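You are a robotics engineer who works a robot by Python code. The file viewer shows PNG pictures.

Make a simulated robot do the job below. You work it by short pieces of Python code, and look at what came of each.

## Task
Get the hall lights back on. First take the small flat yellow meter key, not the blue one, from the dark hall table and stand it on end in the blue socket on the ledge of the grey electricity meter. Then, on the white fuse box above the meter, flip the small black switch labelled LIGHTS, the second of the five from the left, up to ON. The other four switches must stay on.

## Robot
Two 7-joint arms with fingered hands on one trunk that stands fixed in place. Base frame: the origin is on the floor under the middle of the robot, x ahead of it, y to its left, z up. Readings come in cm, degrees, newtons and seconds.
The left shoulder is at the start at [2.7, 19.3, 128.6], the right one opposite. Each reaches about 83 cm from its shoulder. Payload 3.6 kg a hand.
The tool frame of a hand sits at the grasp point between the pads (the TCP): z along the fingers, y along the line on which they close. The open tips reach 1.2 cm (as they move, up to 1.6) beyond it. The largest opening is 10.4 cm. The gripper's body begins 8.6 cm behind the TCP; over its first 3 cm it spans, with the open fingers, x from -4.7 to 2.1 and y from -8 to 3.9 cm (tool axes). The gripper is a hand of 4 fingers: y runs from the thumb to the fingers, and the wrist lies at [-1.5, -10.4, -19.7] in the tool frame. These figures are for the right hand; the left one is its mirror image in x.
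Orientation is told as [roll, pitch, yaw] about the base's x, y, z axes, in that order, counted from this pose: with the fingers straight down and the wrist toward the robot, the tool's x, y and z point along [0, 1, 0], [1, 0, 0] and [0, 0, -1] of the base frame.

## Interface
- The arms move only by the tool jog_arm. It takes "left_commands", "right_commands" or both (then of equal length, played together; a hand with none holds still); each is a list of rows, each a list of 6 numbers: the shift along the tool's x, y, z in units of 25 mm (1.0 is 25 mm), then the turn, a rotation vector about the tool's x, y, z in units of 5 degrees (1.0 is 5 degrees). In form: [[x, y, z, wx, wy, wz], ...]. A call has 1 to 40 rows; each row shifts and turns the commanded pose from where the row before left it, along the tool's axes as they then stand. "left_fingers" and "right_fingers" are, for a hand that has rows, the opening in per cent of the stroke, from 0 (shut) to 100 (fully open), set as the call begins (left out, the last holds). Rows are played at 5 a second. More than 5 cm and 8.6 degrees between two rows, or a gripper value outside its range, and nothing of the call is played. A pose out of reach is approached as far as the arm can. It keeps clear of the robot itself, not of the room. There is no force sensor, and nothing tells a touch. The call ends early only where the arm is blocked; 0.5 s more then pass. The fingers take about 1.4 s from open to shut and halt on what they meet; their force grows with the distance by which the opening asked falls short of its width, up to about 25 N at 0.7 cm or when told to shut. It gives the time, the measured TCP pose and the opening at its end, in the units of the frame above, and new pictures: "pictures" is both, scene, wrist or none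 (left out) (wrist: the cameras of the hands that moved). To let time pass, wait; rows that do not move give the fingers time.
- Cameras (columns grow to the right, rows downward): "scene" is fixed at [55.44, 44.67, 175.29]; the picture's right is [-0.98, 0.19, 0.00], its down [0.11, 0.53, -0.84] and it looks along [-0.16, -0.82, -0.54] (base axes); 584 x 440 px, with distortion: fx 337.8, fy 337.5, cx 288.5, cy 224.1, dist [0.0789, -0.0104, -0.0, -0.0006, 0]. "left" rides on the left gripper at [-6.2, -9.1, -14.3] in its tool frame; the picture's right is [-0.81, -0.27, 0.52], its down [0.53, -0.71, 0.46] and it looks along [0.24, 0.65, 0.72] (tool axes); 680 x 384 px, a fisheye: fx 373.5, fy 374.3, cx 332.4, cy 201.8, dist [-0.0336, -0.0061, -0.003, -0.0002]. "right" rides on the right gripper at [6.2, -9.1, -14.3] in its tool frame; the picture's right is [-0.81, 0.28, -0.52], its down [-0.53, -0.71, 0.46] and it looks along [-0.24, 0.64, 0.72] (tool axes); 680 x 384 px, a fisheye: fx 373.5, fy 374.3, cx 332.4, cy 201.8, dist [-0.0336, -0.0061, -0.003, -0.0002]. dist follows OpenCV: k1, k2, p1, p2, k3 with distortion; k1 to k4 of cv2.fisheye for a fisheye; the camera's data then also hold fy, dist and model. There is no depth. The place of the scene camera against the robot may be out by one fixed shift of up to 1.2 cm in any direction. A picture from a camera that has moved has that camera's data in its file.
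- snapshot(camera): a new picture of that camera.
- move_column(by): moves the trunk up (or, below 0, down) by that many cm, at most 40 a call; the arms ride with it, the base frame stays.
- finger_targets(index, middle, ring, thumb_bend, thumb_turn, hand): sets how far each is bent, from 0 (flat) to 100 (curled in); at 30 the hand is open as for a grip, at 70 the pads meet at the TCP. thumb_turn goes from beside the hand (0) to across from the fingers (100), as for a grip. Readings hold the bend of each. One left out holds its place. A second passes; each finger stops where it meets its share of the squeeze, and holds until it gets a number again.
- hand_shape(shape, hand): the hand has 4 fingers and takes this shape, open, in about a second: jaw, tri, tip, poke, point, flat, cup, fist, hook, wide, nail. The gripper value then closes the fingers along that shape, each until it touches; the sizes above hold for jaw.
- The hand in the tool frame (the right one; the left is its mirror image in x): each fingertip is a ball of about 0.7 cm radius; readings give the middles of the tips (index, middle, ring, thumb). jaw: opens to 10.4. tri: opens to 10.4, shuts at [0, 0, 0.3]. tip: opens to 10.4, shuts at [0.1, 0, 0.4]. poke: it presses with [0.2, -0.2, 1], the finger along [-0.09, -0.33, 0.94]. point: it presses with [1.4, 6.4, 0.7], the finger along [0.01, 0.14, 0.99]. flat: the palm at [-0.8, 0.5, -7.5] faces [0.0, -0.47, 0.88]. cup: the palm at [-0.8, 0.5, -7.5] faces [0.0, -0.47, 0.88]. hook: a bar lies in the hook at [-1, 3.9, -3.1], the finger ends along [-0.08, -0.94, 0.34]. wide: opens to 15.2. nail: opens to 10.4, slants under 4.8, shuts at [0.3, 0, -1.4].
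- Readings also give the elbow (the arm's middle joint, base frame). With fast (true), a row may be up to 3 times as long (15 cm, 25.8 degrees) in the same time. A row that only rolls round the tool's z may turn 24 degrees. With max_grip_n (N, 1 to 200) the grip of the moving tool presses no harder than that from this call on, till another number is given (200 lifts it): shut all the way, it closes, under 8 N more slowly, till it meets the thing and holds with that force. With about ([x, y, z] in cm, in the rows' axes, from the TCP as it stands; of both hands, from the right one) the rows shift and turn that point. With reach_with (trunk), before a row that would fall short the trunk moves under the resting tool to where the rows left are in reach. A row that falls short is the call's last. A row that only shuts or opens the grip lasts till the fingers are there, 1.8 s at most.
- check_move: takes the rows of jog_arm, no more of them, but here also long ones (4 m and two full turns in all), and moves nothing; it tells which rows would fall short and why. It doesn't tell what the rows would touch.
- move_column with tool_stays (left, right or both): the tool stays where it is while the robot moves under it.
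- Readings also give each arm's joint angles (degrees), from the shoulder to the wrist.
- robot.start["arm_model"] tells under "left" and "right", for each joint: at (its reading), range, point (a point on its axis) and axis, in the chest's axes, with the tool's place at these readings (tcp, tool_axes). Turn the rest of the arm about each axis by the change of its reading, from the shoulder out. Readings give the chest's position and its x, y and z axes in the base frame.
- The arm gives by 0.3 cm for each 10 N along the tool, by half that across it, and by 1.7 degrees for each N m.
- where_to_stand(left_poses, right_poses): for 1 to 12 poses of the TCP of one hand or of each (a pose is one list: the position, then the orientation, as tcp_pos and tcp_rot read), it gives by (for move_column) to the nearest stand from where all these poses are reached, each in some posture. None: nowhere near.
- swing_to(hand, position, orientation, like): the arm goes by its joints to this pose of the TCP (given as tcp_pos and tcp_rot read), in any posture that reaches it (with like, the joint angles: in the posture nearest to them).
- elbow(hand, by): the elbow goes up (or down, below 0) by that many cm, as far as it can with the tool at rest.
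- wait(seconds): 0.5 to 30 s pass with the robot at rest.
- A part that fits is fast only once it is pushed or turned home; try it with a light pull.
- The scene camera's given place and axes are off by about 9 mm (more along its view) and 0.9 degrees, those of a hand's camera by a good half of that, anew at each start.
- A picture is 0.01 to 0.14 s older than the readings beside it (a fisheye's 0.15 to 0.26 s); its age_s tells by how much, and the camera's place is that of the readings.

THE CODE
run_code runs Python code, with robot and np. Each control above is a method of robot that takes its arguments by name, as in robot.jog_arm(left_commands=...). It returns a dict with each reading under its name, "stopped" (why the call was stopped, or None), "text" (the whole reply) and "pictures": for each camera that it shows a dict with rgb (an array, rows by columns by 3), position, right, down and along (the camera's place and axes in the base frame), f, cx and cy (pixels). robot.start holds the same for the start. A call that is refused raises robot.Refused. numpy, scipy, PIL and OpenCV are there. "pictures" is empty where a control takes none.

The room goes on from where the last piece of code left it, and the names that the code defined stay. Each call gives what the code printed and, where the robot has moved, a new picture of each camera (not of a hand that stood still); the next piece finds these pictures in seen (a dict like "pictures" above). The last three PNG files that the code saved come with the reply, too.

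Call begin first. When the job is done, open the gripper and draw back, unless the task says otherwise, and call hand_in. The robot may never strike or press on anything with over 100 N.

Request:
begin()

```text
The code runs in /workdir/runs/start0.
time_s: 0.0
left_tcp_pos: [34.88, -6.67, 149.27]
left_tcp_rot: [-0.1, 0.2, 0.1]
left_grip_width: 10.38
left_shape: jaw
left_bend: [30.0, 30.0, 30.0, 30.0, 97.0]
left_fingertips: [[-0.6, 5.82, 0.3], [1.09, 5.92, 0.41], [2.79, 5.93, 0.02], [0.0, -5.94, 0.17]]
left_joint angles: [155.6, 5.0, -74.4, 71.8, 99.5, -110.3, 70.7]
left_elbow: [21.44, 19.26, 153.74]
right_tcp_pos: [27.65, -35.56, 149.22]
right_tcp_rot: [0.0, 0.0, -0.1]
right_grip_width: 10.37
right_shape: jaw
right_bend: [30.0, 30.0, 30.0, 30.0, 97.0]
right_fingertips: [[0.6, 5.84, 0.27], [-1.09, 5.82, 0.38], [-2.74, 5.93, 0.03], [0.03, -5.9, 0.21]]
right_joint angles: [35.0, 127.6, 27.9, 90.3, 126.3, -96.6, 16.9]
right_elbow: [-2.08, -42.96, 148.28]
trunk travel left (down, up): [-50.7, 2.9]
chest position: [0.8, 0.11, 129.14]
chest axes: [[0.9715, 0.0002, -0.2372], [-0.0002, 1.0, 0.0], [0.2372, 0.0001, 0.9715]]
at 0 s; pictures: scene, right, left
```

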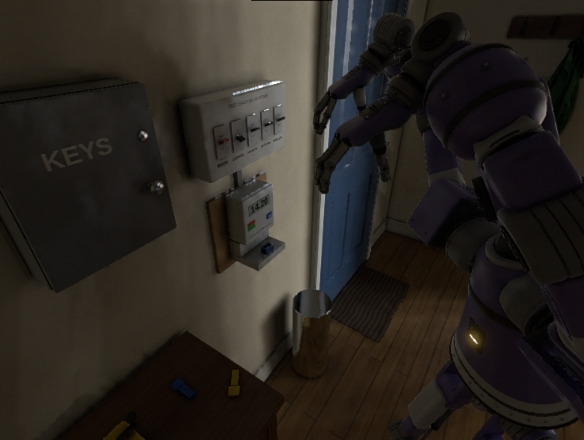

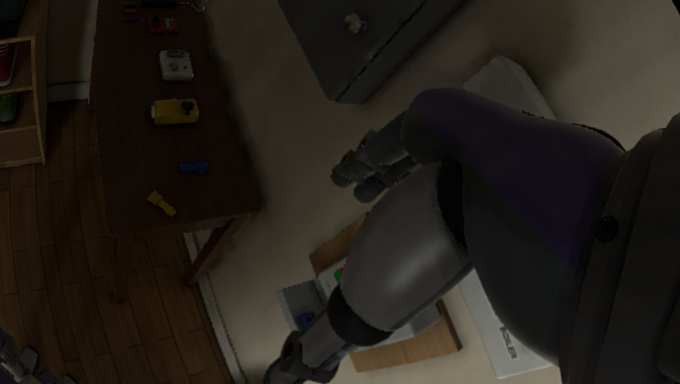

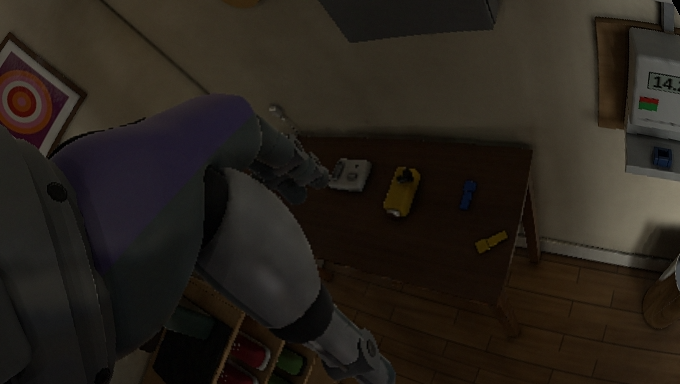

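```python
import numpy as np, cv2, json
from PIL import Image
s=robot.start
for k,v in s.items():
    if k!='pictures': print(k, v if k!='text' else '')
for c,p in s['pictures'].items():
    print(c,{k:(v if k!='rgb' else v.shape) for k,v in p.items()})
def bright(rgb,g=0.5):
    return (255*(rgb/255.)**g).clip(0,255).astype(np.uint8)
def save(rgb,name,box=None,sc=2,g=0.55):
    im=bright(rgb,g)
    if box: im=im[box[1]:box[3],box[0]:box[2]]
    im=cv2.resize(im,None,fx=sc,fy=sc,interpolation=cv2.INTER_CUBIC)
    Image.fromarray(im).save(name)
for c in ['scene','left','right']:
    save(s['pictures'][c]['rgb'],c+'.png')
```

```text
stopped None
text 
time_s 0.0
left_tcp_pos [34.88, -6.67, 149.27]
left_tcp_rot [-0.1, 0.2, 0.1]
left_grip_width 10.38
left_shape jaw
left_bend [30.0, 30.0, 30.0, 30.0, 97.0]
left_fingertips [[-0.6, 5.82, 0.3], [1.09, 5.92, 0.41], [2.79, 5.93, 0.02], [0.0, -5.94, 0.17]]
left_joint angles [155.6, 5.0, -74.4, 71.8, 99.5, -110.3, 70.7]
left_elbow [21.44, 19.26, 153.74]
right_tcp_pos [27.65, -35.56, 149.22]
right_tcp_rot [0.0, 0.0, -0.1]
right_grip_width 10.37
right_shape jaw
right_bend [30.0, 30.0, 30.0, 30.0, 97.0]
right_fingertips [[0.6, 5.84, 0.27], [-1.09, 5.82, 0.38], [-2.74, 5.93, 0.03], [0.03, -5.9, 0.21]]
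right_joint angles [35.0, 127.6, 27.9, 90.3, 126.3, -96.6, 16.9]
right_elbow [-2.08, -42.96, 148.28]
trunk travel left (down, up) [-50.7, 2.9]
chest position [0.8, 0.11, 129.14]
chest axes [[0.9715, 0.0002, -0.2372], [-0.0002, 1.0, 0.0], [0.2372, 0.0001, 0.9715]]
arm_model {'left': {'at': [155.55, 4.96, -74.41, 71.79, 99.53, -110.31, 70.69], 'range': [[-66.0, 170.0], [-23.0, 147.0], [-147.0, 147.0], [2.0, 144.0], [-164.0, 164.0], [-115.0, 115.0], [-172.0, 172.0]], 'point': [[2.0, 12.46, 0.0], [2.0, 19.26, 0.0], [5.86, 20.07, 8.49], [14.25, 19.16, 28.84], [14.93, 12.12, 35.43], [13.54, -5.2, 44.46], [17.8, -5.2, 40.98]], 'axis': [[0.0, -1.0, 0.0], [-0.9103, 0.0, 0.4139], [-0.4123, -0.0864, -0.9069], [0.8865, -0.2678, -0.3775], [0.0709, 0.8845, -0.4611], [-0.5978, -0.3324, -0.7295], [-0.7734, 0.0, 0.6339]], 'slides': [False, False, False, False, False, False, False], 'tcp': [28.35, -6.71, 27.77], 'tool_axes': [[-0.0011, 1.0, -0.0014], [0.9717, 0.0014, 0.2362], [0.2362, -0.0011, -0.9717]]}, 'right': {'at': [34.97, 127.58, 27.93, 90.27, 126.26, -96.58, 16.95], 'range': [[-66.0, 170.0], [-23.0, 147.0], [-147.0, 147.0], [2.0, 144.0], [-164.0, 164.0], [-115.0, 115.0], [-172.0, 172.0]], 'point': [[2.0, -12.46, 0.0], [2.0, -19.26, 0.0], [-1.27, -26.68, 4.68], [-7.42, -43.15, 17.96], [-3.7, -42.79, 26.87], [6.34, -37.13, 42.7], [10.6, -37.13, 39.22]], 'axis': [[0.0, -1.0, 0.0], [-0.8194, 0.0, -0.5732], [-0.3495, -0.7925, 0.4997], [-0.7852, 0.5388, 0.3052], [0.5128, 0.2894, 0.8082], [0.1845, -0.9566, 0.2255], [0.7742, 0.0001, -0.6329]], 'slides': [False, False, False, False, False, False, False], 'tcp': [21.17, -35.62, 26.02], 'tool_axes': [[0.0, 1.0, 0.0002], [0.9714, 0.0, 0.2374], [0.2374, 0.0002, -0.9714]]}}
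scene {'position': array([ 55.44,  44.67, 175.29]), 'right': array([-0.9811,  0.1934,  0.    ]), 'down': array([ 0.1052,  0.5338, -0.8391]), 'along': array([-0.1623, -0.8232, -0.544 ]), 'f': 337.8, 'cx': 288.5, 'cy': 224.1, 'fy': 337.5, 'dist': array([ 0.0789, -0.0104, -0.    , -0.0006,  0.    ]), 'model': 'radial', 'age_s': 0.034, 'rgb': (440, 584, 3)}
right {'position': array([ 18.44, -29.33, 163.48]), 'right': array([ 0.2734, -0.8108,  0.5177]), 'down': array([-0.7141, -0.5315, -0.4555]), 'along': array([ 0.6445, -0.2451, -0.7243]), 'f': 373.5, 'cx': 332.4, 'cy': 201.8, 'fy': 374.3, 'dist': array([-0.0336, -0.0061, -0.003 , -0.0002]), 'model': 'fisheye', 'age_s': 0.215, 'rgb': (384, 680, 3)}
left {'position': array([ 25.87, -12.82, 163.58]), 'right': array([-0.2745, -0.811 , -0.5166]), 'down': array([-0.7141,  0.5317, -0.4554]), 'along': array([ 0.644 ,  0.2438, -0.7252]), 'f': 373.5, 'cx': 332.4, 'cy': 201.8, 'fy': 374.3, 'dist': array([-0.0336, -0.0061, -0.003 , -0.0002]), 'model': 'fisheye', 'age_s': 0.208, 'rgb': (384, 680, 3)}
at 0 s; pictures: scene.png, left.png, right.png
```

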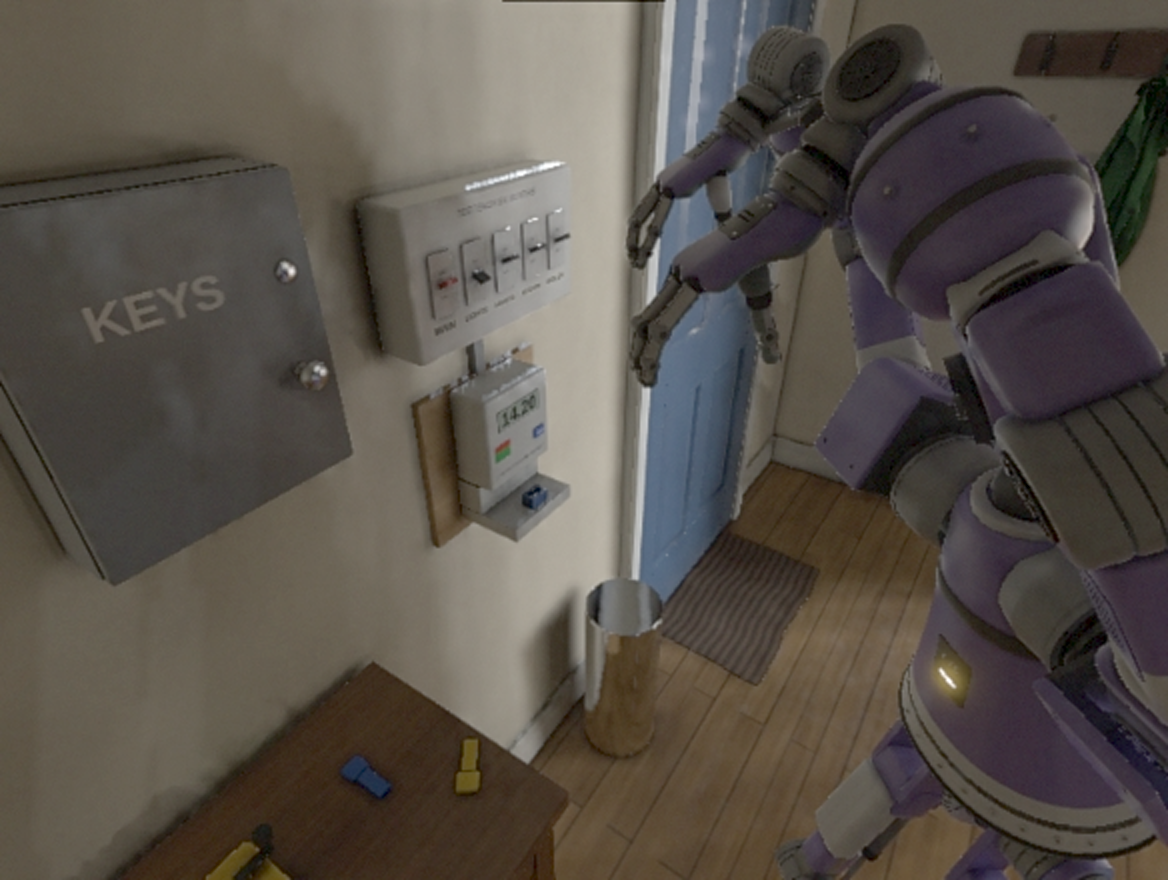

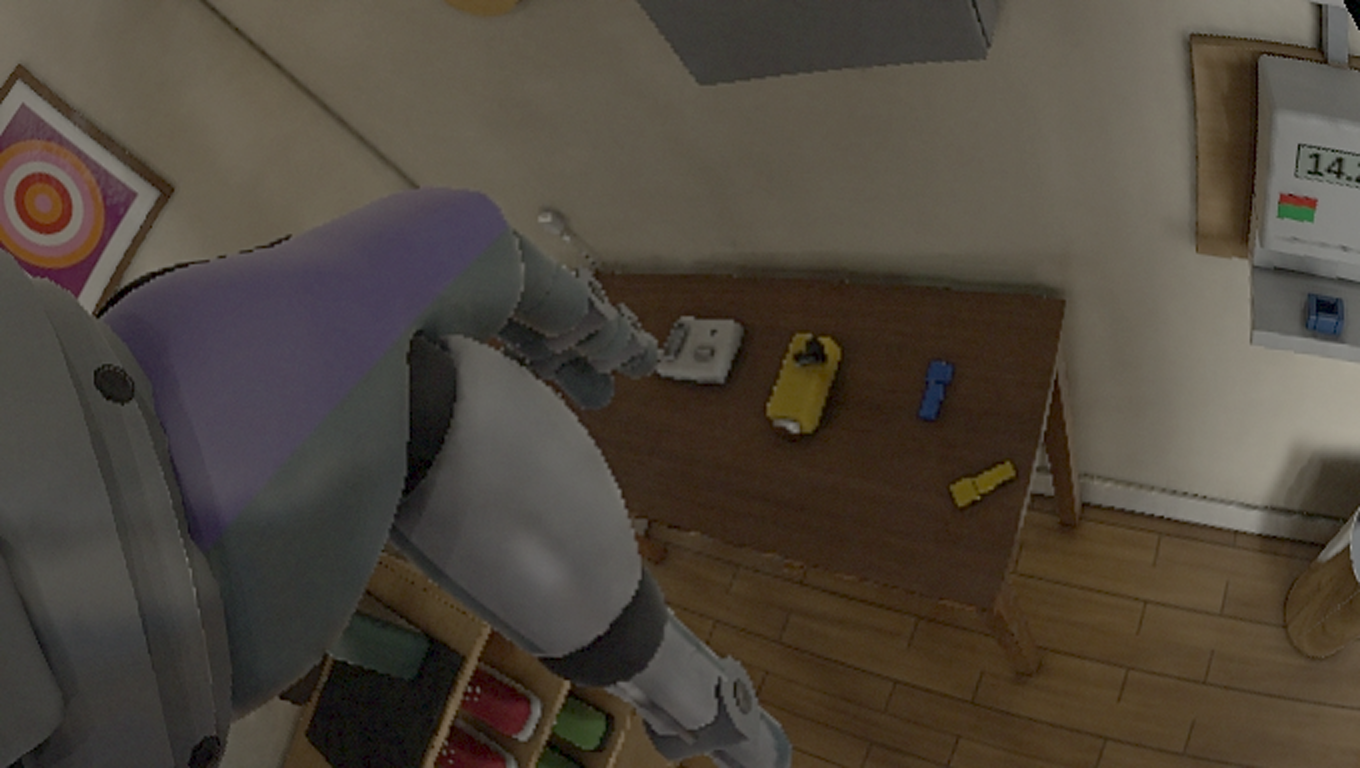

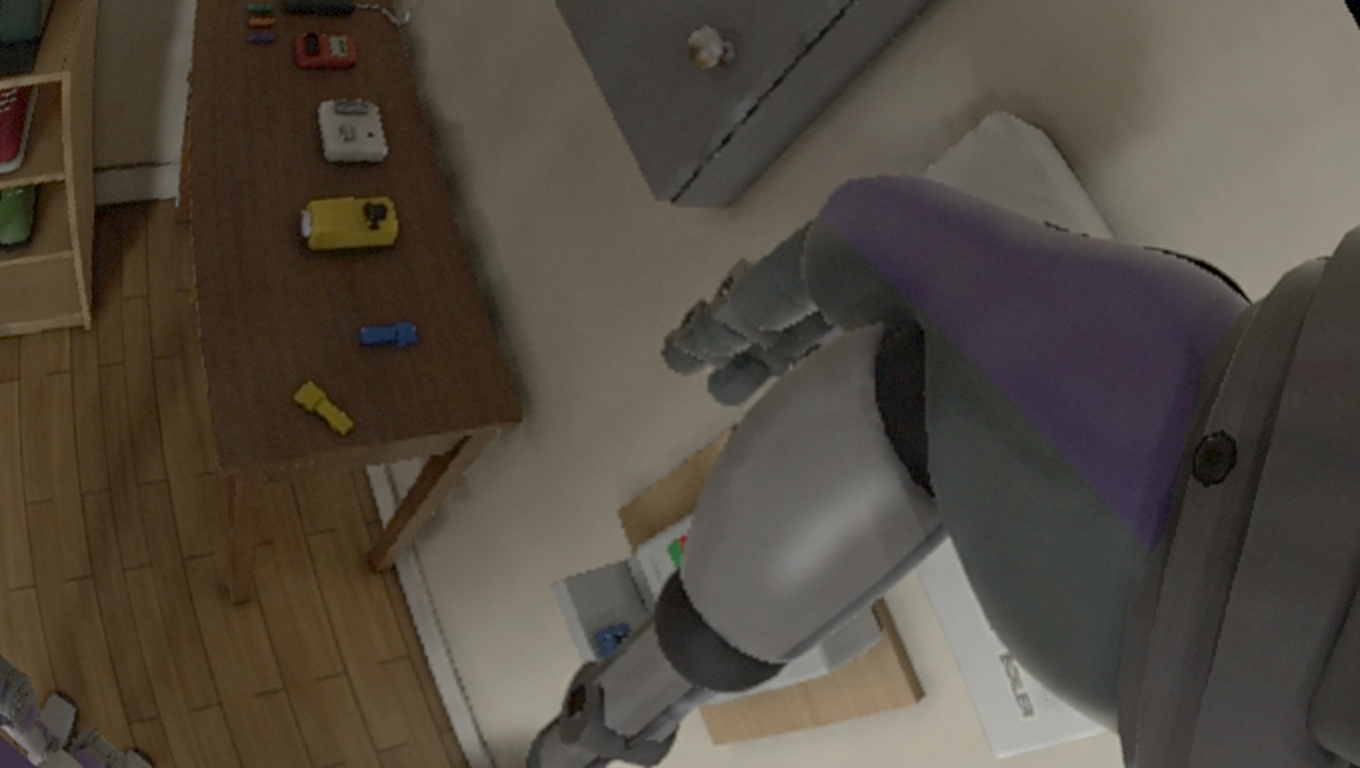

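```python
from scipy.spatial.transform import Rotation as Rot
def Kof(p): return np.array([[p['f'],0,p['cx']],[0,p['fy'],p['cy']],[0,0,1.]])
def Rcam(p):
    M=np.array([p['right'],p['down'],p['along']],float).T
    U,S,Vt=np.linalg.svd(M); return U@Vt
def ray(p,uv):
    pt=np.array(uv,float).reshape(1,1,2)
    if p['model']=='fisheye':
        xd=(uv[0]-p['cx'])/p['f']; yd=(uv[1]-p['cy'])/p['fy']; td=np.hypot(xd,yd); k=p['dist']; t=td
        for i in range(20):
            t=td/(1+k[0]*t**2+k[1]*t**4+k[2]*t**6+k[3]*t**8)
        d=np.array([np.sin(t)*xd/max(td,1e-9),np.sin(t)*yd/max(td,1e-9),np.cos(t)])
    else:
        n=cv2.undistortPoints(pt,Kof(p),np.array(p['dist'],float)).ravel(); d=np.array([n[0],n[1],1.])
    d=Rcam(p)@d
    return np.array(p['position'],float), d/np.linalg.norm(d)
def proj(p,X):
    X=np.atleast_2d(np.array(X,float)); c=(X-p['position'])@Rcam(p)
    if p['model']=='fisheye':
        r=np.hypot(c[:,0],c[:,1]); t=np.arctan2(r,c[:,2]); k=p['dist']
        td=t*(1+k[0]*t**2+k[1]*t**4+k[2]*t**6+k[3]*t**8)
        return np.c_[p['cx']+p['f']*td*c[:,0]/np.maximum(r,1e-9),p['cy']+p['fy']*td*c[:,1]/np.maximum(r,1e-9)]
    return cv2.projectPoints(c,np.zeros(3),np.zeros(3),Kof(p),np.array(p['dist'],float))[0].reshape(-1,2)
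def tri(obs):
    A=np.zeros((3,3));b=np.zeros(3);rs=[ray(p,uv) for p,uv in obs]
    for o,d in rs:
        M=np.eye(3)-np.outer(d,d);A+=M;b+=M@o
    X=np.linalg.solve(A,b)
    return X.round(2),[round(float(np.linalg.norm(np.cross(X-o,d))),2) for o,d in rs]
def onplane(p,uv,val,ax=2):
    o,d=ray(p,uv); return o+d*(val-o[ax])/d[ax]
P0=s['pictures'];S,L,R=P0['scene'],P0['left'],P0['right']
h=lambda u,v:((u+.5)/2-.5,(v+.5)/2-.5)
print('key head',tri([(S,h(468,782)),(L,h(965,492)),(R,h(309,396))]))
print('key tip',tri([(S,h(471,741)),(L,h(1012,468)),(R,h(348,428))]))
print('blue',tri([(S,h(366,777)),(L,h(936,389)),(R,h(389,335))]))
print('socket',tri([(S,h(535,492)),(L,h(1325,308)),(R,h(614,637))]))
print('table corner wall',tri([(S,h(374,662)),(L,h(1064,298)),(R,h(522,419))]))
print('table corner front',tri([(S,h(568,797)),(L,h(994,609)),(R,h(219,470))]))
print('ledge corner',tri([(S,h(517,535)),(L,h(1252,332)),(R,h(563,580))]))
print('keybox corner',tri([(S,h(352,453)),(L,h(987,59)),(R,h(668,202))]))
print('keybox corner2',tri([(S,h(114,585)),(L,h(702,84))]))
print('wood corner',tri([(S,h(438,546)),(L,h(1197,252)),(R,h(619,511))]))
save(S['rgb'],'a.png',(170,70,300,280),6)
save(S['rgb'],'b.png',(150,350,280,420),8)
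save(L['rgb'],'c.png',(580,0,680,200),5)
```

```text
key head (array([ 60.48, -14.7 ,  82.  ]), [1.01, 1.4, 0.54])
key tip (array([ 59.72, -20.96,  82.11]), [1.04, 1.37, 0.48])
blue (array([ 74.59, -18.48,  82.  ]), [0.9, 1.37, 0.59])
socket (array([ 44.51, -53.62, 103.12]), [1.08, 1.34, 0.43])
table corner wall (array([ 74.93, -39.43,  81.94]), [1.15, 1.55, 0.51])
table corner front (array([ 46.7 , -10.72,  80.27]), [1.02, 1.73, 0.81])
ledge corner (array([ 49.07, -47.87,  98.69]), [1.41, 1.21, 0.3])
keybox corner (array([ 70.48, -35.51, 126.25]), [0.75, 0.4, 0.38])
keybox corner2 (array([ 91.65, -15.57, 125.65]), [0.59, 0.59])
wood corner (array([ 62.55, -52.4 ,  94.23]), [0.85, 0.98, 0.25])
at 0 s; pictures: a.png, b.png, c.png
```

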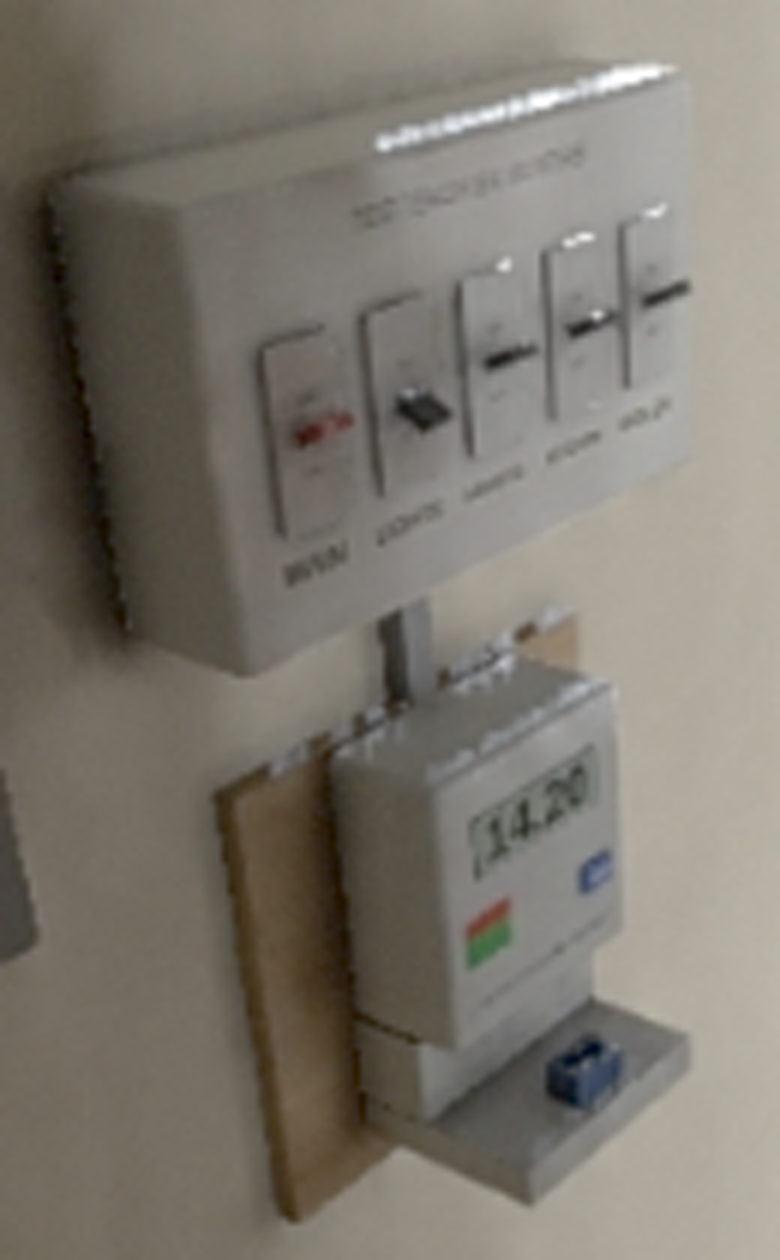

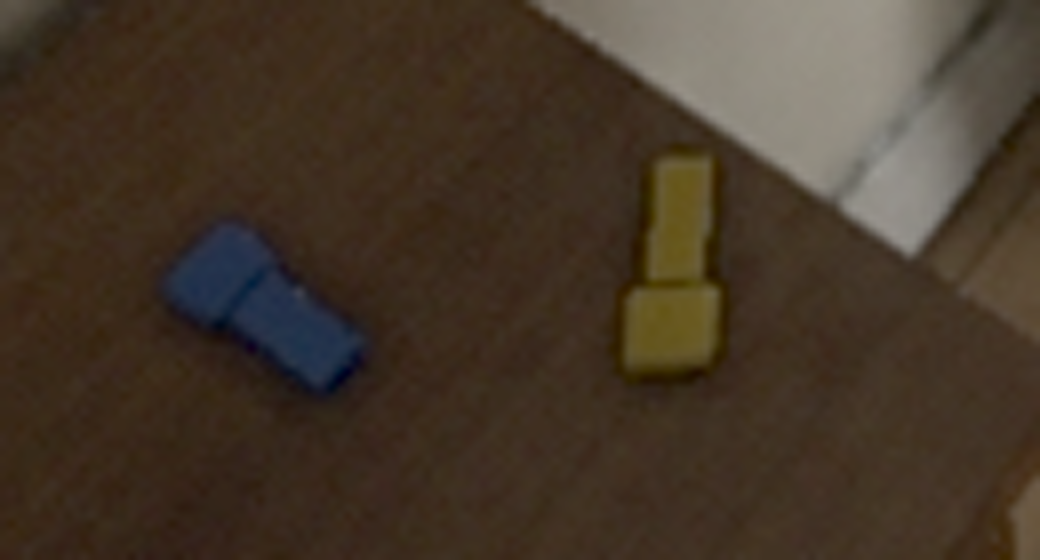

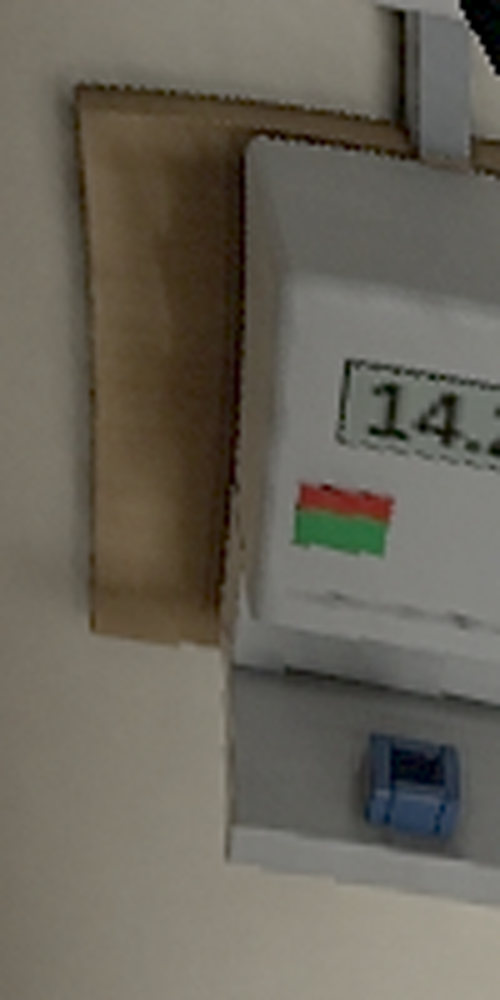

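```python
R0=np.array([[0,1,0],[1,0,0],[0,0,-1.]]).T
def rpy2R(r): return Rot.from_euler('xyz',r,degrees=True).as_matrix()@R0
def R2rpy(Rm): return Rot.from_matrix(Rm@R0.T).as_euler('xyz',degrees=True)
st=dict(robot.start)
def upd(r):
    for k,v in r.items():
        if k!='pictures': st[k]=v
    return r
def pose(hd): return np.array(st[hd+'_tcp_pos'],float), rpy2R(st[hd+'_tcp_rot'])
def rows_to(p0,Ra,p1,Rb,step=2.5,ang=5,n=None):
    rv=Rot.from_matrix(Ra.T@Rb).as_rotvec()
    if n is None: n=int(max(1,np.ceil(np.linalg.norm(p1-p0)/step),np.ceil(np.degrees(np.linalg.norm(rv))/ang)))
    rows=[];Rc=Ra.copy()
    for i in range(n):
        rows.append(list(Rc.T@(p1-p0)/n/2.5)+list(np.degrees(rv)/n/5))
        Rc=Rc@Rot.from_rotvec(rv/n).as_matrix()
    return [[float(x) for x in r] for r in rows]
def show(hd):
    print(hd,'pos',st[hd+'_tcp_pos'],'rot',st[hd+'_tcp_rot'],'w',st[hd+'_grip_width'],'q',st[hd+'_joint angles'],'elb',st[hd+'_elbow'],'stopped',st.get('stopped'),'t',st['time_s'])
def goto(hd,p=None,Rm=None,step=2.5,ang=5,quiet=False,**kw):
    p0,Ra=pose(hd)
    p=p0 if p is None else np.array(p,float); Rm=Ra if Rm is None else Rm
    rows=rows_to(p0,Ra,p,Rm,step,ang)
    for i in range(0,len(rows),40):
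        r=upd(robot.jog_arm(**{hd+'_commands':rows[i:i+40]},**kw))
        if r['stopped']: print('STOP',r['stopped']);break
    if not quiet: show(hd)
    return r
def chk(hd,p,Rm):
    p0,Ra=pose(hd)
    rows=rows_to(p0,Ra,np.array(p,float),Rm,4,7)
    r=robot.check_move(**{hd+'_commands':rows}); print(r['text'])
wa=np.radians(43.3)
U=np.array([-np.cos(wa),-np.sin(wa),0]); N=np.array([np.sin(wa),-np.cos(wa),0]); Z=np.array([0,0,1.])
def Rins(phi):
    f=np.radians(phi); z=N*np.cos(f)-Z*np.sin(f); y=U; return np.array([np.cross(y,z),y,z]).T
a=np.array([-0.12,-0.993,0]);a/=np.linalg.norm(a)
def Rpick(th):
    f=np.radians(th); z=-Z*np.cos(f)+a*np.sin(f); x=-a*np.cos(f)-Z*np.sin(f); return np.array([x,np.cross(z,x),z]).T
for th in [0,15,30,45]:
    pk=[60.5,-14.7,82]+list(R2rpy(Rpick(th))); ins=[44.5,-53.6,108]+list(R2rpy(Rins(th)))
    print(th,np.round(pk,1),np.round(ins,1))
    for ps in ([pk],[ins],[pk,ins]):
        print('  ',robot.where_to_stand(right_poses=[[float(x) for x in q] for q in ps])['text'])
```

```text
0 [ 60.5 -14.7  82.    0.    0.   -6.9] [  44.5  -53.6  108.    90.     0.  -136.7]
   by: -10.0
   by: 0.0
   by: -10.0
15 [ 60.5 -14.7  82.  -15.    0.   -6.9] [  44.5  -53.6  108.    75.     0.  -136.7]
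   by: -10.0
   by: 0.0
   by: -10.0
30 [ 60.5 -14.7  82.  -30.    0.   -6.9] [  44.5  -53.6  108.    60.     0.  -136.7]
   by: -20.0
   by: 0.0
   by: -20.0
45 [ 60.5 -14.7  82.  -45.    0.   -6.9] [  44.5  -53.6  108.    45.     0.  -136.7]
   by: -20.0
   by: 0.0
   by: -20.0
at 0 s; pictures: scene
```

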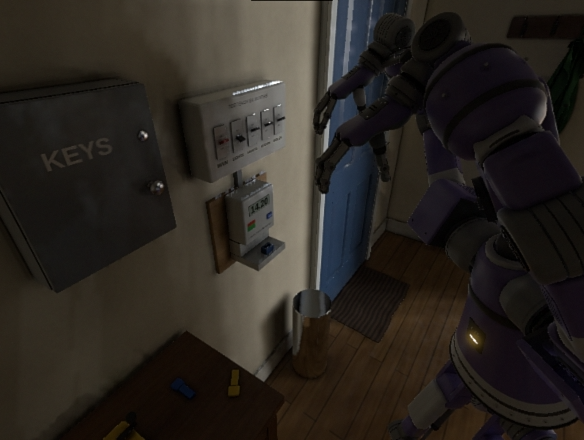

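```python
AM=robot.start['arm_model']
def chest(): return np.array(st['chest position'],float), np.array(st['chest axes'],float).T
def fk(hd,q,ch=None,pts=False):
    m=AM[hd];Rm=np.eye(3);t=np.zeros(3);P=[]
    for i in range(7):
        ax=np.array(m['axis'][i]);ax=ax/np.linalg.norm(ax);pt=np.array(m['point'][i])
        P.append(Rm@pt+t)
        Ri=Rot.from_rotvec(ax*np.radians(q[i]-m['at'][i])).as_matrix()
        t=t+Rm@(pt-Ri@pt);Rm=Rm@Ri
    c,C=ch or chest()
    p=C@(Rm@np.array(m['tcp'])+t)+c; RR=C@Rm@np.array(m['tool_axes']).T
    if pts: return p,RR,[C@x+c for x in P]
    return p,RR
from scipy.optimize import least_squares
def ik(hd,p,Rm,q0,ch=None,w=0.002):
    lo,hi=np.array(AM[hd]['range']).T
    def f(q):
        pp,RR=fk(hd,q,ch); return np.r_[pp-p,Rot.from_matrix(RR.T@Rm).as_rotvec()*30,w*(q-q0)]
    r=least_squares(f,np.clip(q0,lo+1,hi-1),bounds=(lo,hi)); return r.x,np.linalg.norm(r.fun[:6])
print(fk('right',st['right_joint angles'],pts=True))
def onN(p,uv,val):
    o,d=ray(p,uv); return o+d*(val-o@N)/(d@N)
def W(X): X=np.array(X); return np.round([X@U,X@N,X[2]],2)
def B(u,n,z): return U*u+N*n+Z*z
for nv in (70,72,74): print(nv,W(onN(S,(240,138),nv)),W(onN(S,(211,182),nv)),W(onN(S,(284,82),nv)))
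print('socket',W([44.5,-53.6,103.1]),'right now',W(st['right_tcp_pos']),'left',W(st['left_tcp_pos']),'key',W([60.5,-14.7,82]))
chk('left',[30,20,140],rpy2R([0,0,0]))
chk('right',B(6,52,125),Rins(30))
```

```text
(array([ 27.52269335, -35.49245268, 149.3861385 ]), array([[-1.08010956e-03,  1.00002567e+00, -4.91256454e-04],
       [ 9.99999290e-01,  1.14528411e-03, -5.45548083e-04],
       [-5.01045793e-04, -4.91815157e-04, -1.00002618e+00]]), [array([  2.745492, -12.3496  , 128.6656  ]), array([  2.746852, -19.1496  , 128.6656  ]), array([  0.6779001 , -26.5677934 , 133.98919433]), array([ -2.15206343, -43.03348875, 148.35263645]), array([  3.57670685, -42.66839848, 156.12511689]), array([ 17.08754034, -36.99970834, 169.11689315]), array([ 20.39755752, -36.99919112, 164.72325132])])
70 [ -3.85  70.   144.04] [-16.24  70.   135.48] [ 16.97  70.   155.28]
72 [ -1.77  72.   143.07] [-14.54  72.   134.25] [ 19.7   72.   154.66]
74 [  0.31  74.   142.1 ] [-12.84  74.   133.01] [ 22.42  74.   154.04]
socket [  4.37  69.53 103.1 ] right now [  4.26  44.84 149.22] left [-20.81  28.78 149.27] key [-33.95  52.19  82.  ]
every row is in reach
left fingertips at the last pose, as now bent (base frame): [[35.9, 19.4, 139.7], [36.0, 21.1, 139.6], [36.1, 22.8, 140.0], [24.2, 20.0, 139.8]]
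right hand would fall short: row 11, 12, 13, 14, 15, 16, 17, 18, 19, 20, 21 (row 11: joint 4 at its end (1 is at the shoulder); short by 0.4 cm and 2.0 degrees; another posture of the arm reaches the last pose; with reach_with the robot looks for a place from which the rows are in reach)
right fingertips at the last pose, as now bent (base frame): [[27.4, -46.4, 125.4], [26.8, -45.9, 123.9], [26.0, -45.0, 122.6], [35.6, -38.1, 125.0]]
at 0 s; pictures: scene
```

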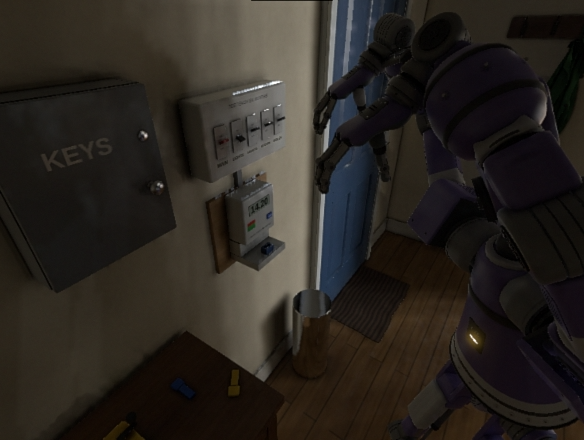

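```python
goto('left',[32,22,135],rpy2R([0,0,0]),step=3)
rng=np.random.default_rng(0)
def iks(hd,p,Rm,ch=None,n=30):
    lo,hi=np.array(AM[hd]['range']).T;out=[]
    for i in range(n):
        q0=lo+(hi-lo)*rng.uniform(.1,.9,7)
        q,e=ik(hd,np.array(p,float),Rm,q0,ch,w=0.0005)
        if e<0.2:
            out.append((np.min(np.minimum(q-lo,hi-q)),q,fk(hd,q,ch,True)[2][3]))
    out.sort(key=lambda x:-x[0])
    for m,q,e in out[:8]: print(round(m),q.round(0),'elbow',e.round(0))
    return out
print('view');iks('right',B(6,55,118),Rins(30))
print('ins');iks('right',B(4.4,69.5,108),Rins(30))
c,C=chest()
print('pick');iks('right',[60.5,-14.7,82],Rpick(30),(c-[0,0,25],C))
print(st['chest position'],st['chest axes'])
```

```text
left pos [32.01, 22.05, 134.91] rot [-0.2, 0.1, 0.1] w 10.36 q [144.0, 66.0, -73.6, 125.9, 102.6, -104.6, 61.8] elb [14.01, 46.47, 138.89] stopped None t 2.7
view
5 [ -15.  138.    9.  139. -108.  103.   50.] elbow [ 17. -40. 148.]
5 [ -17.  133.   12.  139. -110.  108.   48.] elbow [ 16. -42. 146.]
5 [ 34.   5.   9. 139. 111. 109. -88.] elbow [ 16. -22. 100.]
4 [ -18.  130.   14.  139.   69. -111. -133.] elbow [ 16. -42. 145.]
1 [ 42. -22.  24. 139. -78. -81.  84.] elbow [ 19.  -9. 104.]
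1 [ -19.  127.   17.  139. -113.  114.   45.] elbow [ 16. -44. 143.]
0 [ 43. -23.  25. 139. 101.  79. -97.] elbow [ 19.  -8. 104.]
0 [ -14.  147.    4.  139.   75.  -94. -127.] elbow [ 18. -36. 150.]
ins
28 [ 37.   5.  22. 104. 120.  85. -64.] elbow [ 18. -23. 101.]
24 [ 39.   1.  26. 104. -63. -80. 113.] elbow [ 18. -21. 102.]
20 [ 34.  16.  13. 104. -51. -95. 123.] elbow [ 16. -28. 102.]
18 [ 43.  -5.  32. 104. 112.  73. -70.] elbow [ 20. -18. 102.]
15 [  32.   22.    8.  104.  -46. -100.  127.] elbow [ 15. -31. 102.]
7 [ 51. -16.  46. 104. 104.  59. -75.] elbow [ 23. -13. 106.]
6 [ 105.   68. -115.  104. -148.  109.   17.] elbow [ 17. -47. 128.]
6 [ 53. -17.  48. 104. 103.  57. -76.] elbow [ 23. -12. 106.]
pick
23 [101.  21. -93.  77.  43. -92.  54.] elbow [ 33. -27. 102.]
21 [ 98.  21. -88.  77.  38. -94.  52.] elbow [ 33. -27. 101.]
16 [ 63.  -7. -18.  77. -30. -98.   4.] elbow [ 28. -14.  85.]
15 [  64.   -4.  -22.   77.  -25. -100.    7.] elbow [ 28. -16.  86.]
15 [  64.   -4.  -23.   77.  -25. -100.    8.] elbow [ 28. -16.  86.]
13 [  67.    2.  -30.   77.  -16. -102.   13.] elbow [ 29. -19.  87.]
13 [  81.   16.  -60.   77.   15. -102.   35.] elbow [ 32. -25.  93.]
12 [  70.    6.  -38.   77.   -8. -103.   20.] elbow [ 30. -21.  88.]
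[0.83, 0.12, 129.09] [[0.971, 0.0, -0.2391], [0.0, 1.0, -0.0001], [0.2391, 0.0001, 0.971]]
at 3 s; pictures: scene, left
```

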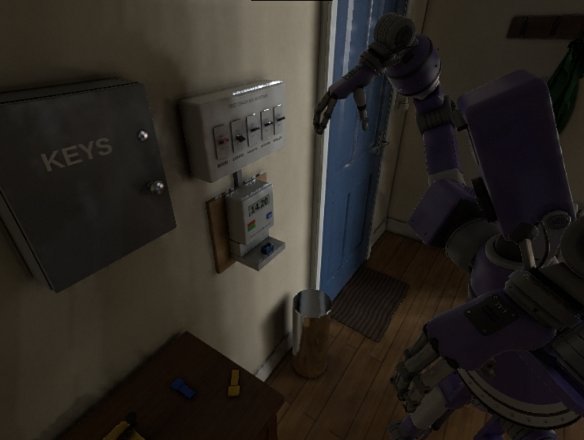

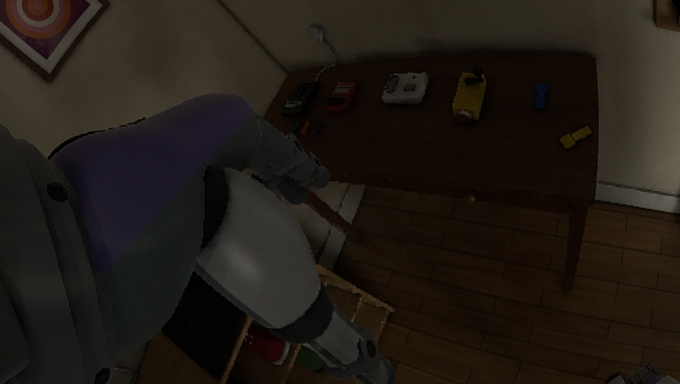

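```python
def simswing(hd,q1,n=10):
    q0=np.array(st[hd+'_joint angles'])
    for t in np.linspace(0,1,n+1):
        p,RR,P=fk(hd,q0+(q1-q0)*t,pts=True); print(round(t,1),'tcp',p.round(0),'W',W(p).round(0),'wrist',P[5].round(0),'elb',P[3].round(0))
pv=B(2,57,108)
q1,e=ik('right',pv,Rins(35),np.array([39,1,26,104,-63,-80,113.]));print(q1.round(0),e)
simswing('right',q1)
pv2=np.array([40,-25,112.])
q2,e=ik('right',pv2,Rpick(0),np.array([60,30,-40,110,30,-90,40.]));print(q2.round(0),e)
simswing('right',q2)
chk('right',pv2,Rpick(0))
```

```text
[ 29. -12.  16. 125. -73. -90. 105.] 0.00036548251716053947
0.0 tcp [ 28. -36. 149.] W [  4.  45. 149.] wrist [ 17. -37. 169.] elb [ -2. -43. 148.]
0.1 tcp [ 32. -43. 144.] W [  6.  53. 144.] wrist [ 20. -43. 163.] elb [  0. -47. 142.]
0.2 tcp [ 36. -49. 138.] W [  8.  60. 138.] wrist [ 23. -47. 156.] elb [  3. -50. 136.]
0.3 tcp [ 40. -53. 131.] W [  8.  66. 131.] wrist [ 26. -49. 149.] elb [  6. -50. 128.]
0.4 tcp [ 43. -55. 125.] W [  7.  70. 125.] wrist [ 29. -49. 141.] elb [  8. -49. 121.]
0.5 tcp [ 45. -56. 119.] W [  5.  72. 119.] wrist [ 31. -47. 134.] elb [ 10. -46. 114.]
0.6 tcp [ 47. -55. 115.] W [  4.  72. 115.] wrist [ 33. -43. 128.] elb [ 12. -41. 109.]
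0.7 tcp [ 46. -53. 111.] W [  2.  70. 111.] wrist [ 34. -39. 124.] elb [ 13. -35. 104.]
0.8 tcp [ 45. -50. 109.] W [  2.  67. 109.] wrist [ 34. -34. 120.] elb [ 14. -28. 101.]
0.9 tcp [ 42. -47. 108.] W [  1.  63. 108.] wrist [ 34. -28. 119.] elb [ 14. -21.  99.]
1.0 tcp [ 38. -43. 108.] W [  2.  57. 108.] wrist [ 34. -23. 118.] elb [ 14. -13. 100.]
[  48.   54.  -15.  137.   49. -108.   50.] 0.0008233239942715371
0.0 tcp [ 28. -36. 149.] W [  4.  45. 149.] wrist [ 17. -37. 169.] elb [ -2. -43. 148.]
0.1 tcp [ 29. -39. 144.] W [  6.  48. 144.] wrist [ 19. -40. 165.] elb [ -1. -46. 145.]
0.2 tcp [ 30. -42. 139.] W [  7.  51. 139.] wrist [ 22. -42. 160.] elb [  0. -48. 142.]
0.3 tcp [ 31. -43. 134.] W [  7.  53. 134.] wrist [ 24. -43. 155.] elb [  2. -49. 138.]
0.4 tcp [ 32. -43. 129.] W [  6.  54. 129.] wrist [ 26. -43. 150.] elb [  3. -50. 134.]
0.5 tcp [ 34. -42. 124.] W [  4.  54. 124.] wrist [ 28. -41. 146.] elb [  5. -50. 131.]
0.6 tcp [ 35. -40. 120.] W [  2.  54. 120.] wrist [ 29. -39. 142.] elb [  7. -50. 127.]
0.7 tcp [ 37. -38. 117.] W [ -1.  53. 117.] wrist [ 30. -36. 138.] elb [  9. -49. 123.]
0.8 tcp [ 38. -34. 114.] W [ -4.  51. 114.] wrist [ 31. -33. 135.] elb [ 11. -48. 120.]
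0.9 tcp [ 39. -30. 113.] W [ -8.  49. 113.] wrist [ 30. -29. 133.] elb [ 14. -46. 117.]
1.0 tcp [ 40. -25. 112.] W [-12.  46. 112.] wrist [ 29. -25. 132.] elb [ 16. -44. 114.]
every row is in reach
right fingertips at the last pose, as now bent (base frame): [[45.7, -25.2, 111.7], [45.6, -26.9, 111.6], [45.4, -28.5, 112.0], [34.0, -24.4, 111.8]]
at 3 s; pictures: scene
```

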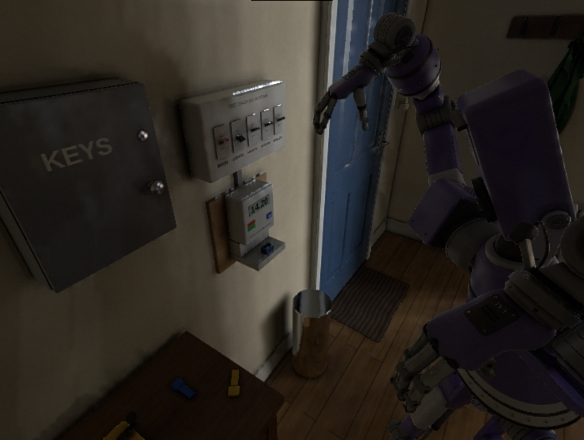

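```python
import pickle
LOG=[]
def snap(cam):
    r=robot.snapshot(camera=cam); p=r['pictures'][cam]
    if cam!='scene':
        p['tcp'],p['Rt']=pose(cam); p['tips']=np.array(st[cam+'_fingertips'])
    p['cam']=cam; LOG.append(p); print('snap',len(LOG)-1,cam); return p
p=snap('right')
goto('right',[42,-22,108],Rpick(0))
p=snap('right'); save(p['rgb'],'a.png')
```

```text
snap 0 right
right pos [41.83, -21.89, 108.16] rot [-0.3, 0.1, -6.8] w 10.36 q [-22.9, 131.3, 24.5, 134.4, 55.5, -50.5, 98.4] elb [17.61, -42.05, 144.27] stopped None t 7.0
snap 1 right
at 7 s; pictures: scene, right, a.png
```

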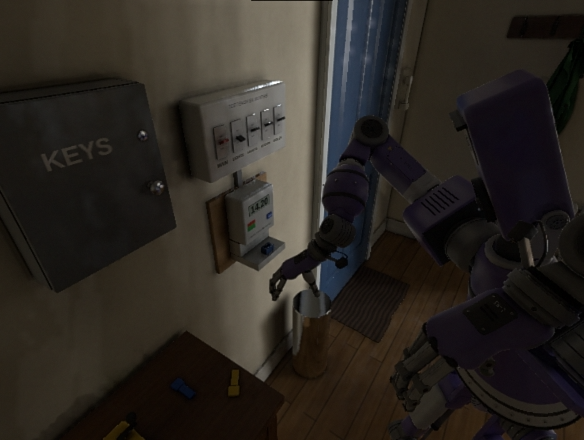

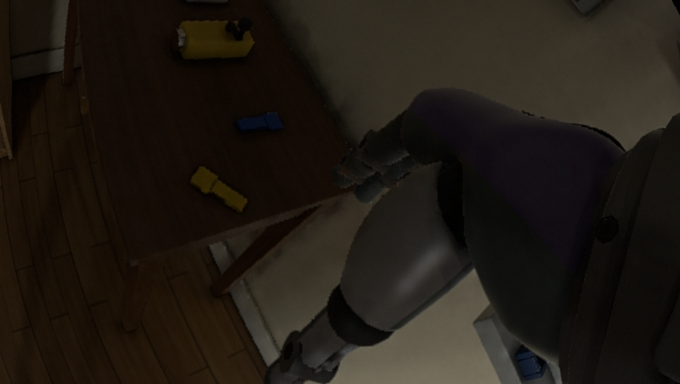

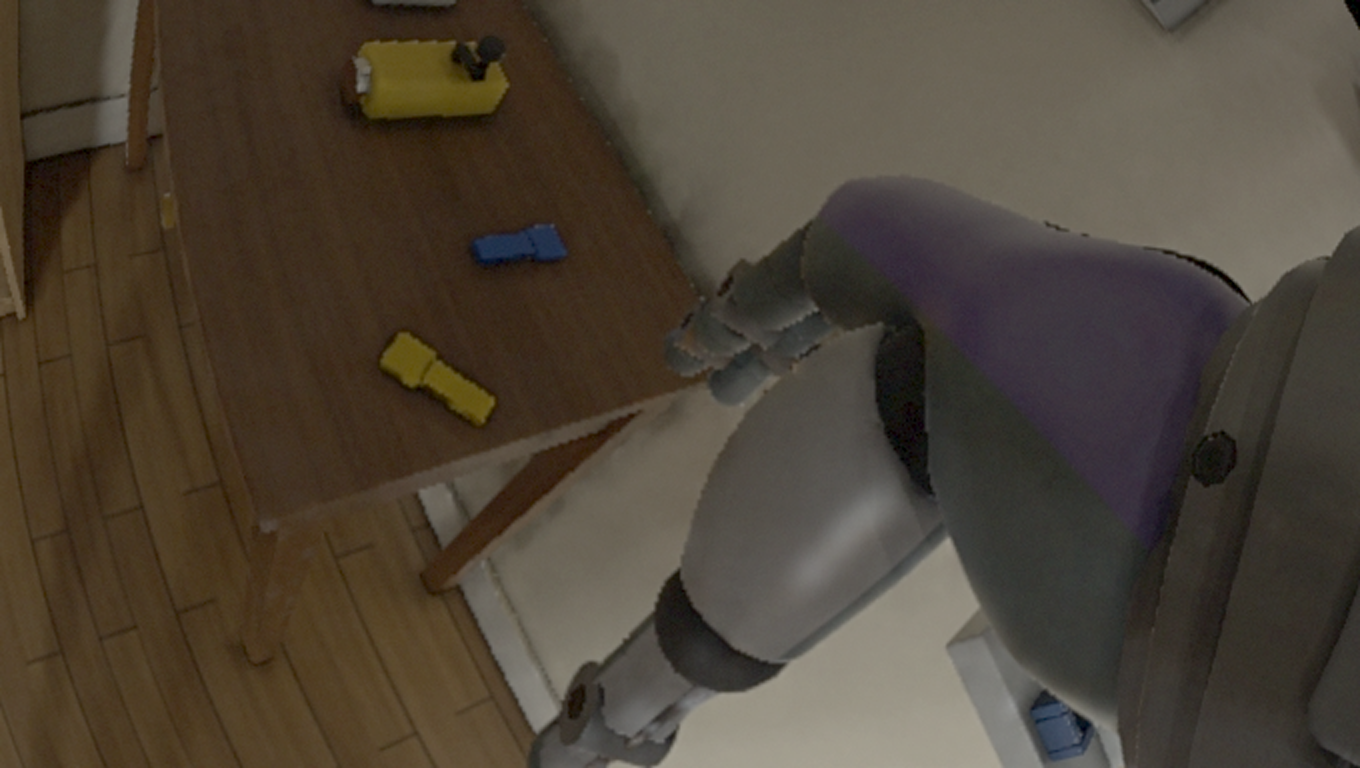

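```python
goto('right',[44,-24,102],Rpick(10))
p=snap('right')
r=upd(robot.elbow(hand='right',by=-35)); print(r['text'])
chk('right',pv,Rins(35))
```

```text
right pos [44.23, -24.26, 101.95] rot [-9.6, -0.2, -6.8] w 10.36 q [-39.4, 133.9, 30.2, 127.4, 45.9, -58.2, 98.9] elb [22.69, -40.95, 139.61] stopped None t 8.0
snap 2 right
time_s: 9.3
left_tcp_pos: [32.04, 22.02, 134.95]
left_tcp_rot: [-0.1, 0.1, 0.1]
left_grip_width: 10.36
left_shape: jaw
left_bend: [30.0, 30.0, 30.0, 30.0, 97.0]
left_fingertips: [[-0.6, 5.82, 0.3], [1.09, 5.92, 0.41], [2.79, 5.93, 0.02], [0.0, -5.94, 0.17]]
left_joint angles: [145.8, 66.0, -75.4, 125.7, 103.0, -104.2, 61.7]
left_elbow: [13.42, 46.73, 139.23]
right_tcp_pos: [44.15, -24.19, 102.16]
right_tcp_rot: [-9.6, -0.2, -6.8]
right_grip_width: 10.36
right_shape: jaw
right_bend: [30.0, 30.0, 30.0, 30.0, 97.0]
right_fingertips: [[0.6, 5.84, 0.27], [-1.09, 5.82, 0.38], [-2.74, 5.93, 0.03], [0.03, -5.9, 0.21]]
right_joint angles: [-62.5, 120.0, 59.9, 127.4, 44.1, -73.0, 83.0]
right_elbow: [20.43, -45.11, 131.24]
right hand out of reach, approached as far as the arm can: row 1
trunk travel left (down, up): [-50.7, 2.9]
chest position: [0.94, 0.02, 129.03]
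chest axes: [[0.9705, -0.0001, -0.2413], [0.0, 1.0, -0.0001], [0.2413, 0.0001, 0.9705]]
right hand would fall short: row 13, 14, 15, 16, 17, 18, 19, 20 (row 13: joint 1, 6, 7 at its end (1 is at the shoulder); short by 0.4 cm and 4.0 degrees; another posture of the arm reaches the last pose; with reach_with the robot looks for a place from which the rows are in reach)
right fingertips at the last pose, as now bent (base frame): [[33.7, -47.2, 108.1], [33.0, -46.6, 106.6], [32.1, -45.7, 105.5], [41.9, -38.9, 107.6]]
at 9 s; pictures: scene, right
```

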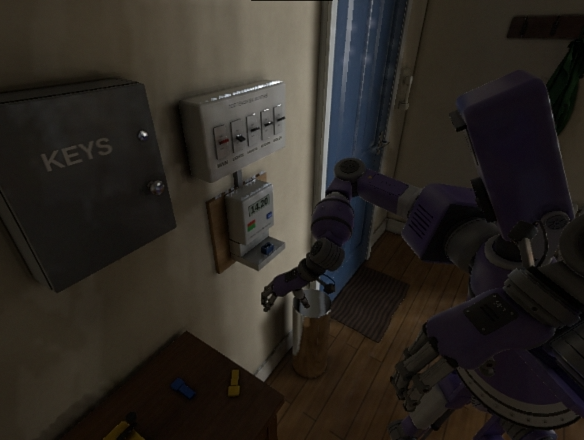

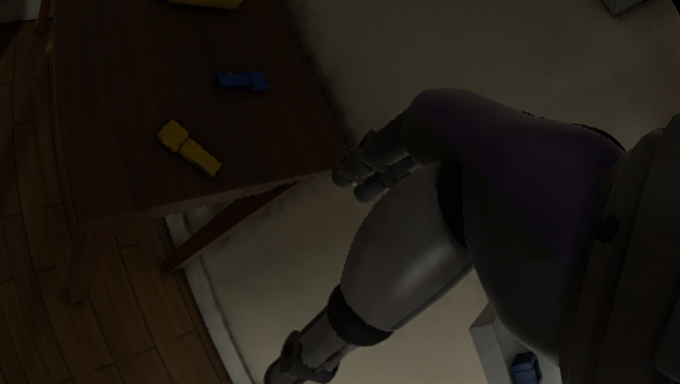

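```python
for pp,RR in [(pv,Rins(35)),(np.array([40,-22,108.]),Rins(35)),(np.array([44,-20,104.]),Rpick(30))]:
    q1,e=ik('right',pp,RR,np.array([39,5,10,120,-50,-85,70.]));print(q1.round(0),e)
    simswing('right',q1)
```

```text
[ 28.  -8.  13. 126. -71. -95. 106.] 0.0005943434371271914
0.0 tcp [ 44. -24. 102.] W [-16.  48. 102.] wrist [ 34. -21. 122.] elb [ 21. -45. 131.]
0.1 tcp [ 47. -35. 108.] W [-10.  58. 108.] wrist [ 33. -28. 124.] elb [ 14. -48. 131.]
0.2 tcp [ 46. -44. 113.] W [ -3.  64. 113.] wrist [ 31. -34. 125.] elb [  8. -50. 129.]
0.3 tcp [ 43. -52. 116.] W [  4.  68. 116.] wrist [ 29. -38. 125.] elb [  2. -50. 125.]
0.4 tcp [ 39. -58. 117.] W [ 11.  69. 117.] wrist [ 26. -41. 124.] elb [ -2. -49. 120.]
0.5 tcp [ 35. -61. 115.] W [ 16.  68. 115.] wrist [ 24. -42. 121.] elb [ -3. -46. 114.]
0.6 tcp [ 32. -61. 112.] W [ 19.  67. 112.] wrist [ 24. -41. 118.] elb [ -3. -42. 107.]
0.7 tcp [ 31. -59. 109.] W [ 18.  65. 109.] wrist [ 25. -39. 115.] elb [ -1. -36. 102.]
0.8 tcp [ 32. -55. 107.] W [ 14.  62. 107.] wrist [ 28. -35. 114.] elb [  3. -30.  99.]
0.9 tcp [ 35. -49. 106.] W [  9.  60. 106.] wrist [ 31. -29. 115.] elb [  8. -23.  98.]
1.0 tcp [ 38. -43. 108.] W [  2.  57. 108.] wrist [ 34. -23. 118.] elb [ 13. -15.  99.]
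[  29.  -20.  -18.  112.  -93. -115.  122.] 0.0009410413159704724
0.0 tcp [ 44. -24. 102.] W [-16.  48. 102.] wrist [ 34. -21. 122.] elb [ 21. -45. 131.]
0.1 tcp [ 46. -38. 106.] W [ -8.  59. 106.] wrist [ 33. -29. 123.] elb [ 14. -49. 131.]
0.2 tcp [ 44. -49. 109.] W [  2.  66. 109.] wrist [ 31. -36. 122.] elb [  7. -50. 128.]
0.3 tcp [ 38. -57. 110.] W [ 11.  68. 110.] wrist [ 28. -40. 120.] elb [  1. -50. 124.]
0.4 tcp [ 33. -62. 107.] W [ 18.  67. 107.] wrist [ 25. -42. 116.] elb [ -3. -48. 117.]
0.5 tcp [ 29. -61. 103.] W [ 21.  65. 103.] wrist [ 24. -41. 111.] elb [ -5. -44. 111.]
0.6 tcp [ 28. -57.  98.] W [19. 61. 98.] wrist [ 25. -37. 106.] elb [ -4. -38. 104.]
0.7 tcp [ 30. -50.  96.] W [13. 57. 96.] wrist [ 28. -30. 104.] elb [ -1. -31. 100.]
0.8 tcp [ 34. -41.  96.] W [ 4. 53. 96.] wrist [ 32. -21. 105.] elb [  4. -24.  98.]
0.9 tcp [ 38. -32. 100.] W [ -6.  49. 100.] wrist [ 35. -12. 110.] elb [  9. -16.  98.]
1.0 tcp [ 40. -22. 108.] W [-14.  43. 108.] wrist [ 36.  -2. 118.] elb [ 13.  -8. 101.]
[  37.    4.  -21.  123.  -31. -115.   -3.] 0.0011021052290002182
0.0 tcp [ 44. -24. 102.] W [-16.  48. 102.] wrist [ 34. -21. 122.] elb [ 21. -45. 131.]
0.1 tcp [ 45. -36. 106.] W [ -8.  57. 106.] wrist [ 33. -28. 123.] elb [ 15. -48. 132.]
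0.2 tcp [ 42. -45. 108.] W [  0.  62. 108.] wrist [ 31. -33. 123.] elb [  9. -50. 130.]
0.3 tcp [ 38. -52. 108.] W [  8.  64. 108.] wrist [ 29. -37. 122.] elb [  4. -50. 126.]
0.4 tcp [ 34. -55. 105.] W [ 13.  63. 105.] wrist [ 27. -39. 120.] elb [  1. -50. 121.]
0.5 tcp [ 32. -54. 102.] W [ 14.  61. 102.] wrist [ 27. -39. 117.] elb [ -1. -47. 115.]
0.6 tcp [ 31. -51.  98.] W [12. 59. 98.] wrist [ 27. -36. 114.] elb [  0. -44. 109.]
0.7 tcp [ 33. -45.  96.] W [ 7. 56. 96.] wrist [ 29. -31. 113.] elb [  3. -39. 104.]
0.8 tcp [ 37. -38.  96.] W [-1. 53. 96.] wrist [ 32. -25. 113.] elb [  7. -33. 101.]
0.9 tcp [ 41. -29.  98.] W [-10.  49.  98.] wrist [ 34. -18. 117.] elb [ 12. -27. 100.]
1.0 tcp [ 44. -20. 104.] W [-18.  45. 104.] wrist [ 35. -10. 122.] elb [ 18. -21. 101.]
at 9 s; pictures: none, as the robot has not moved
```

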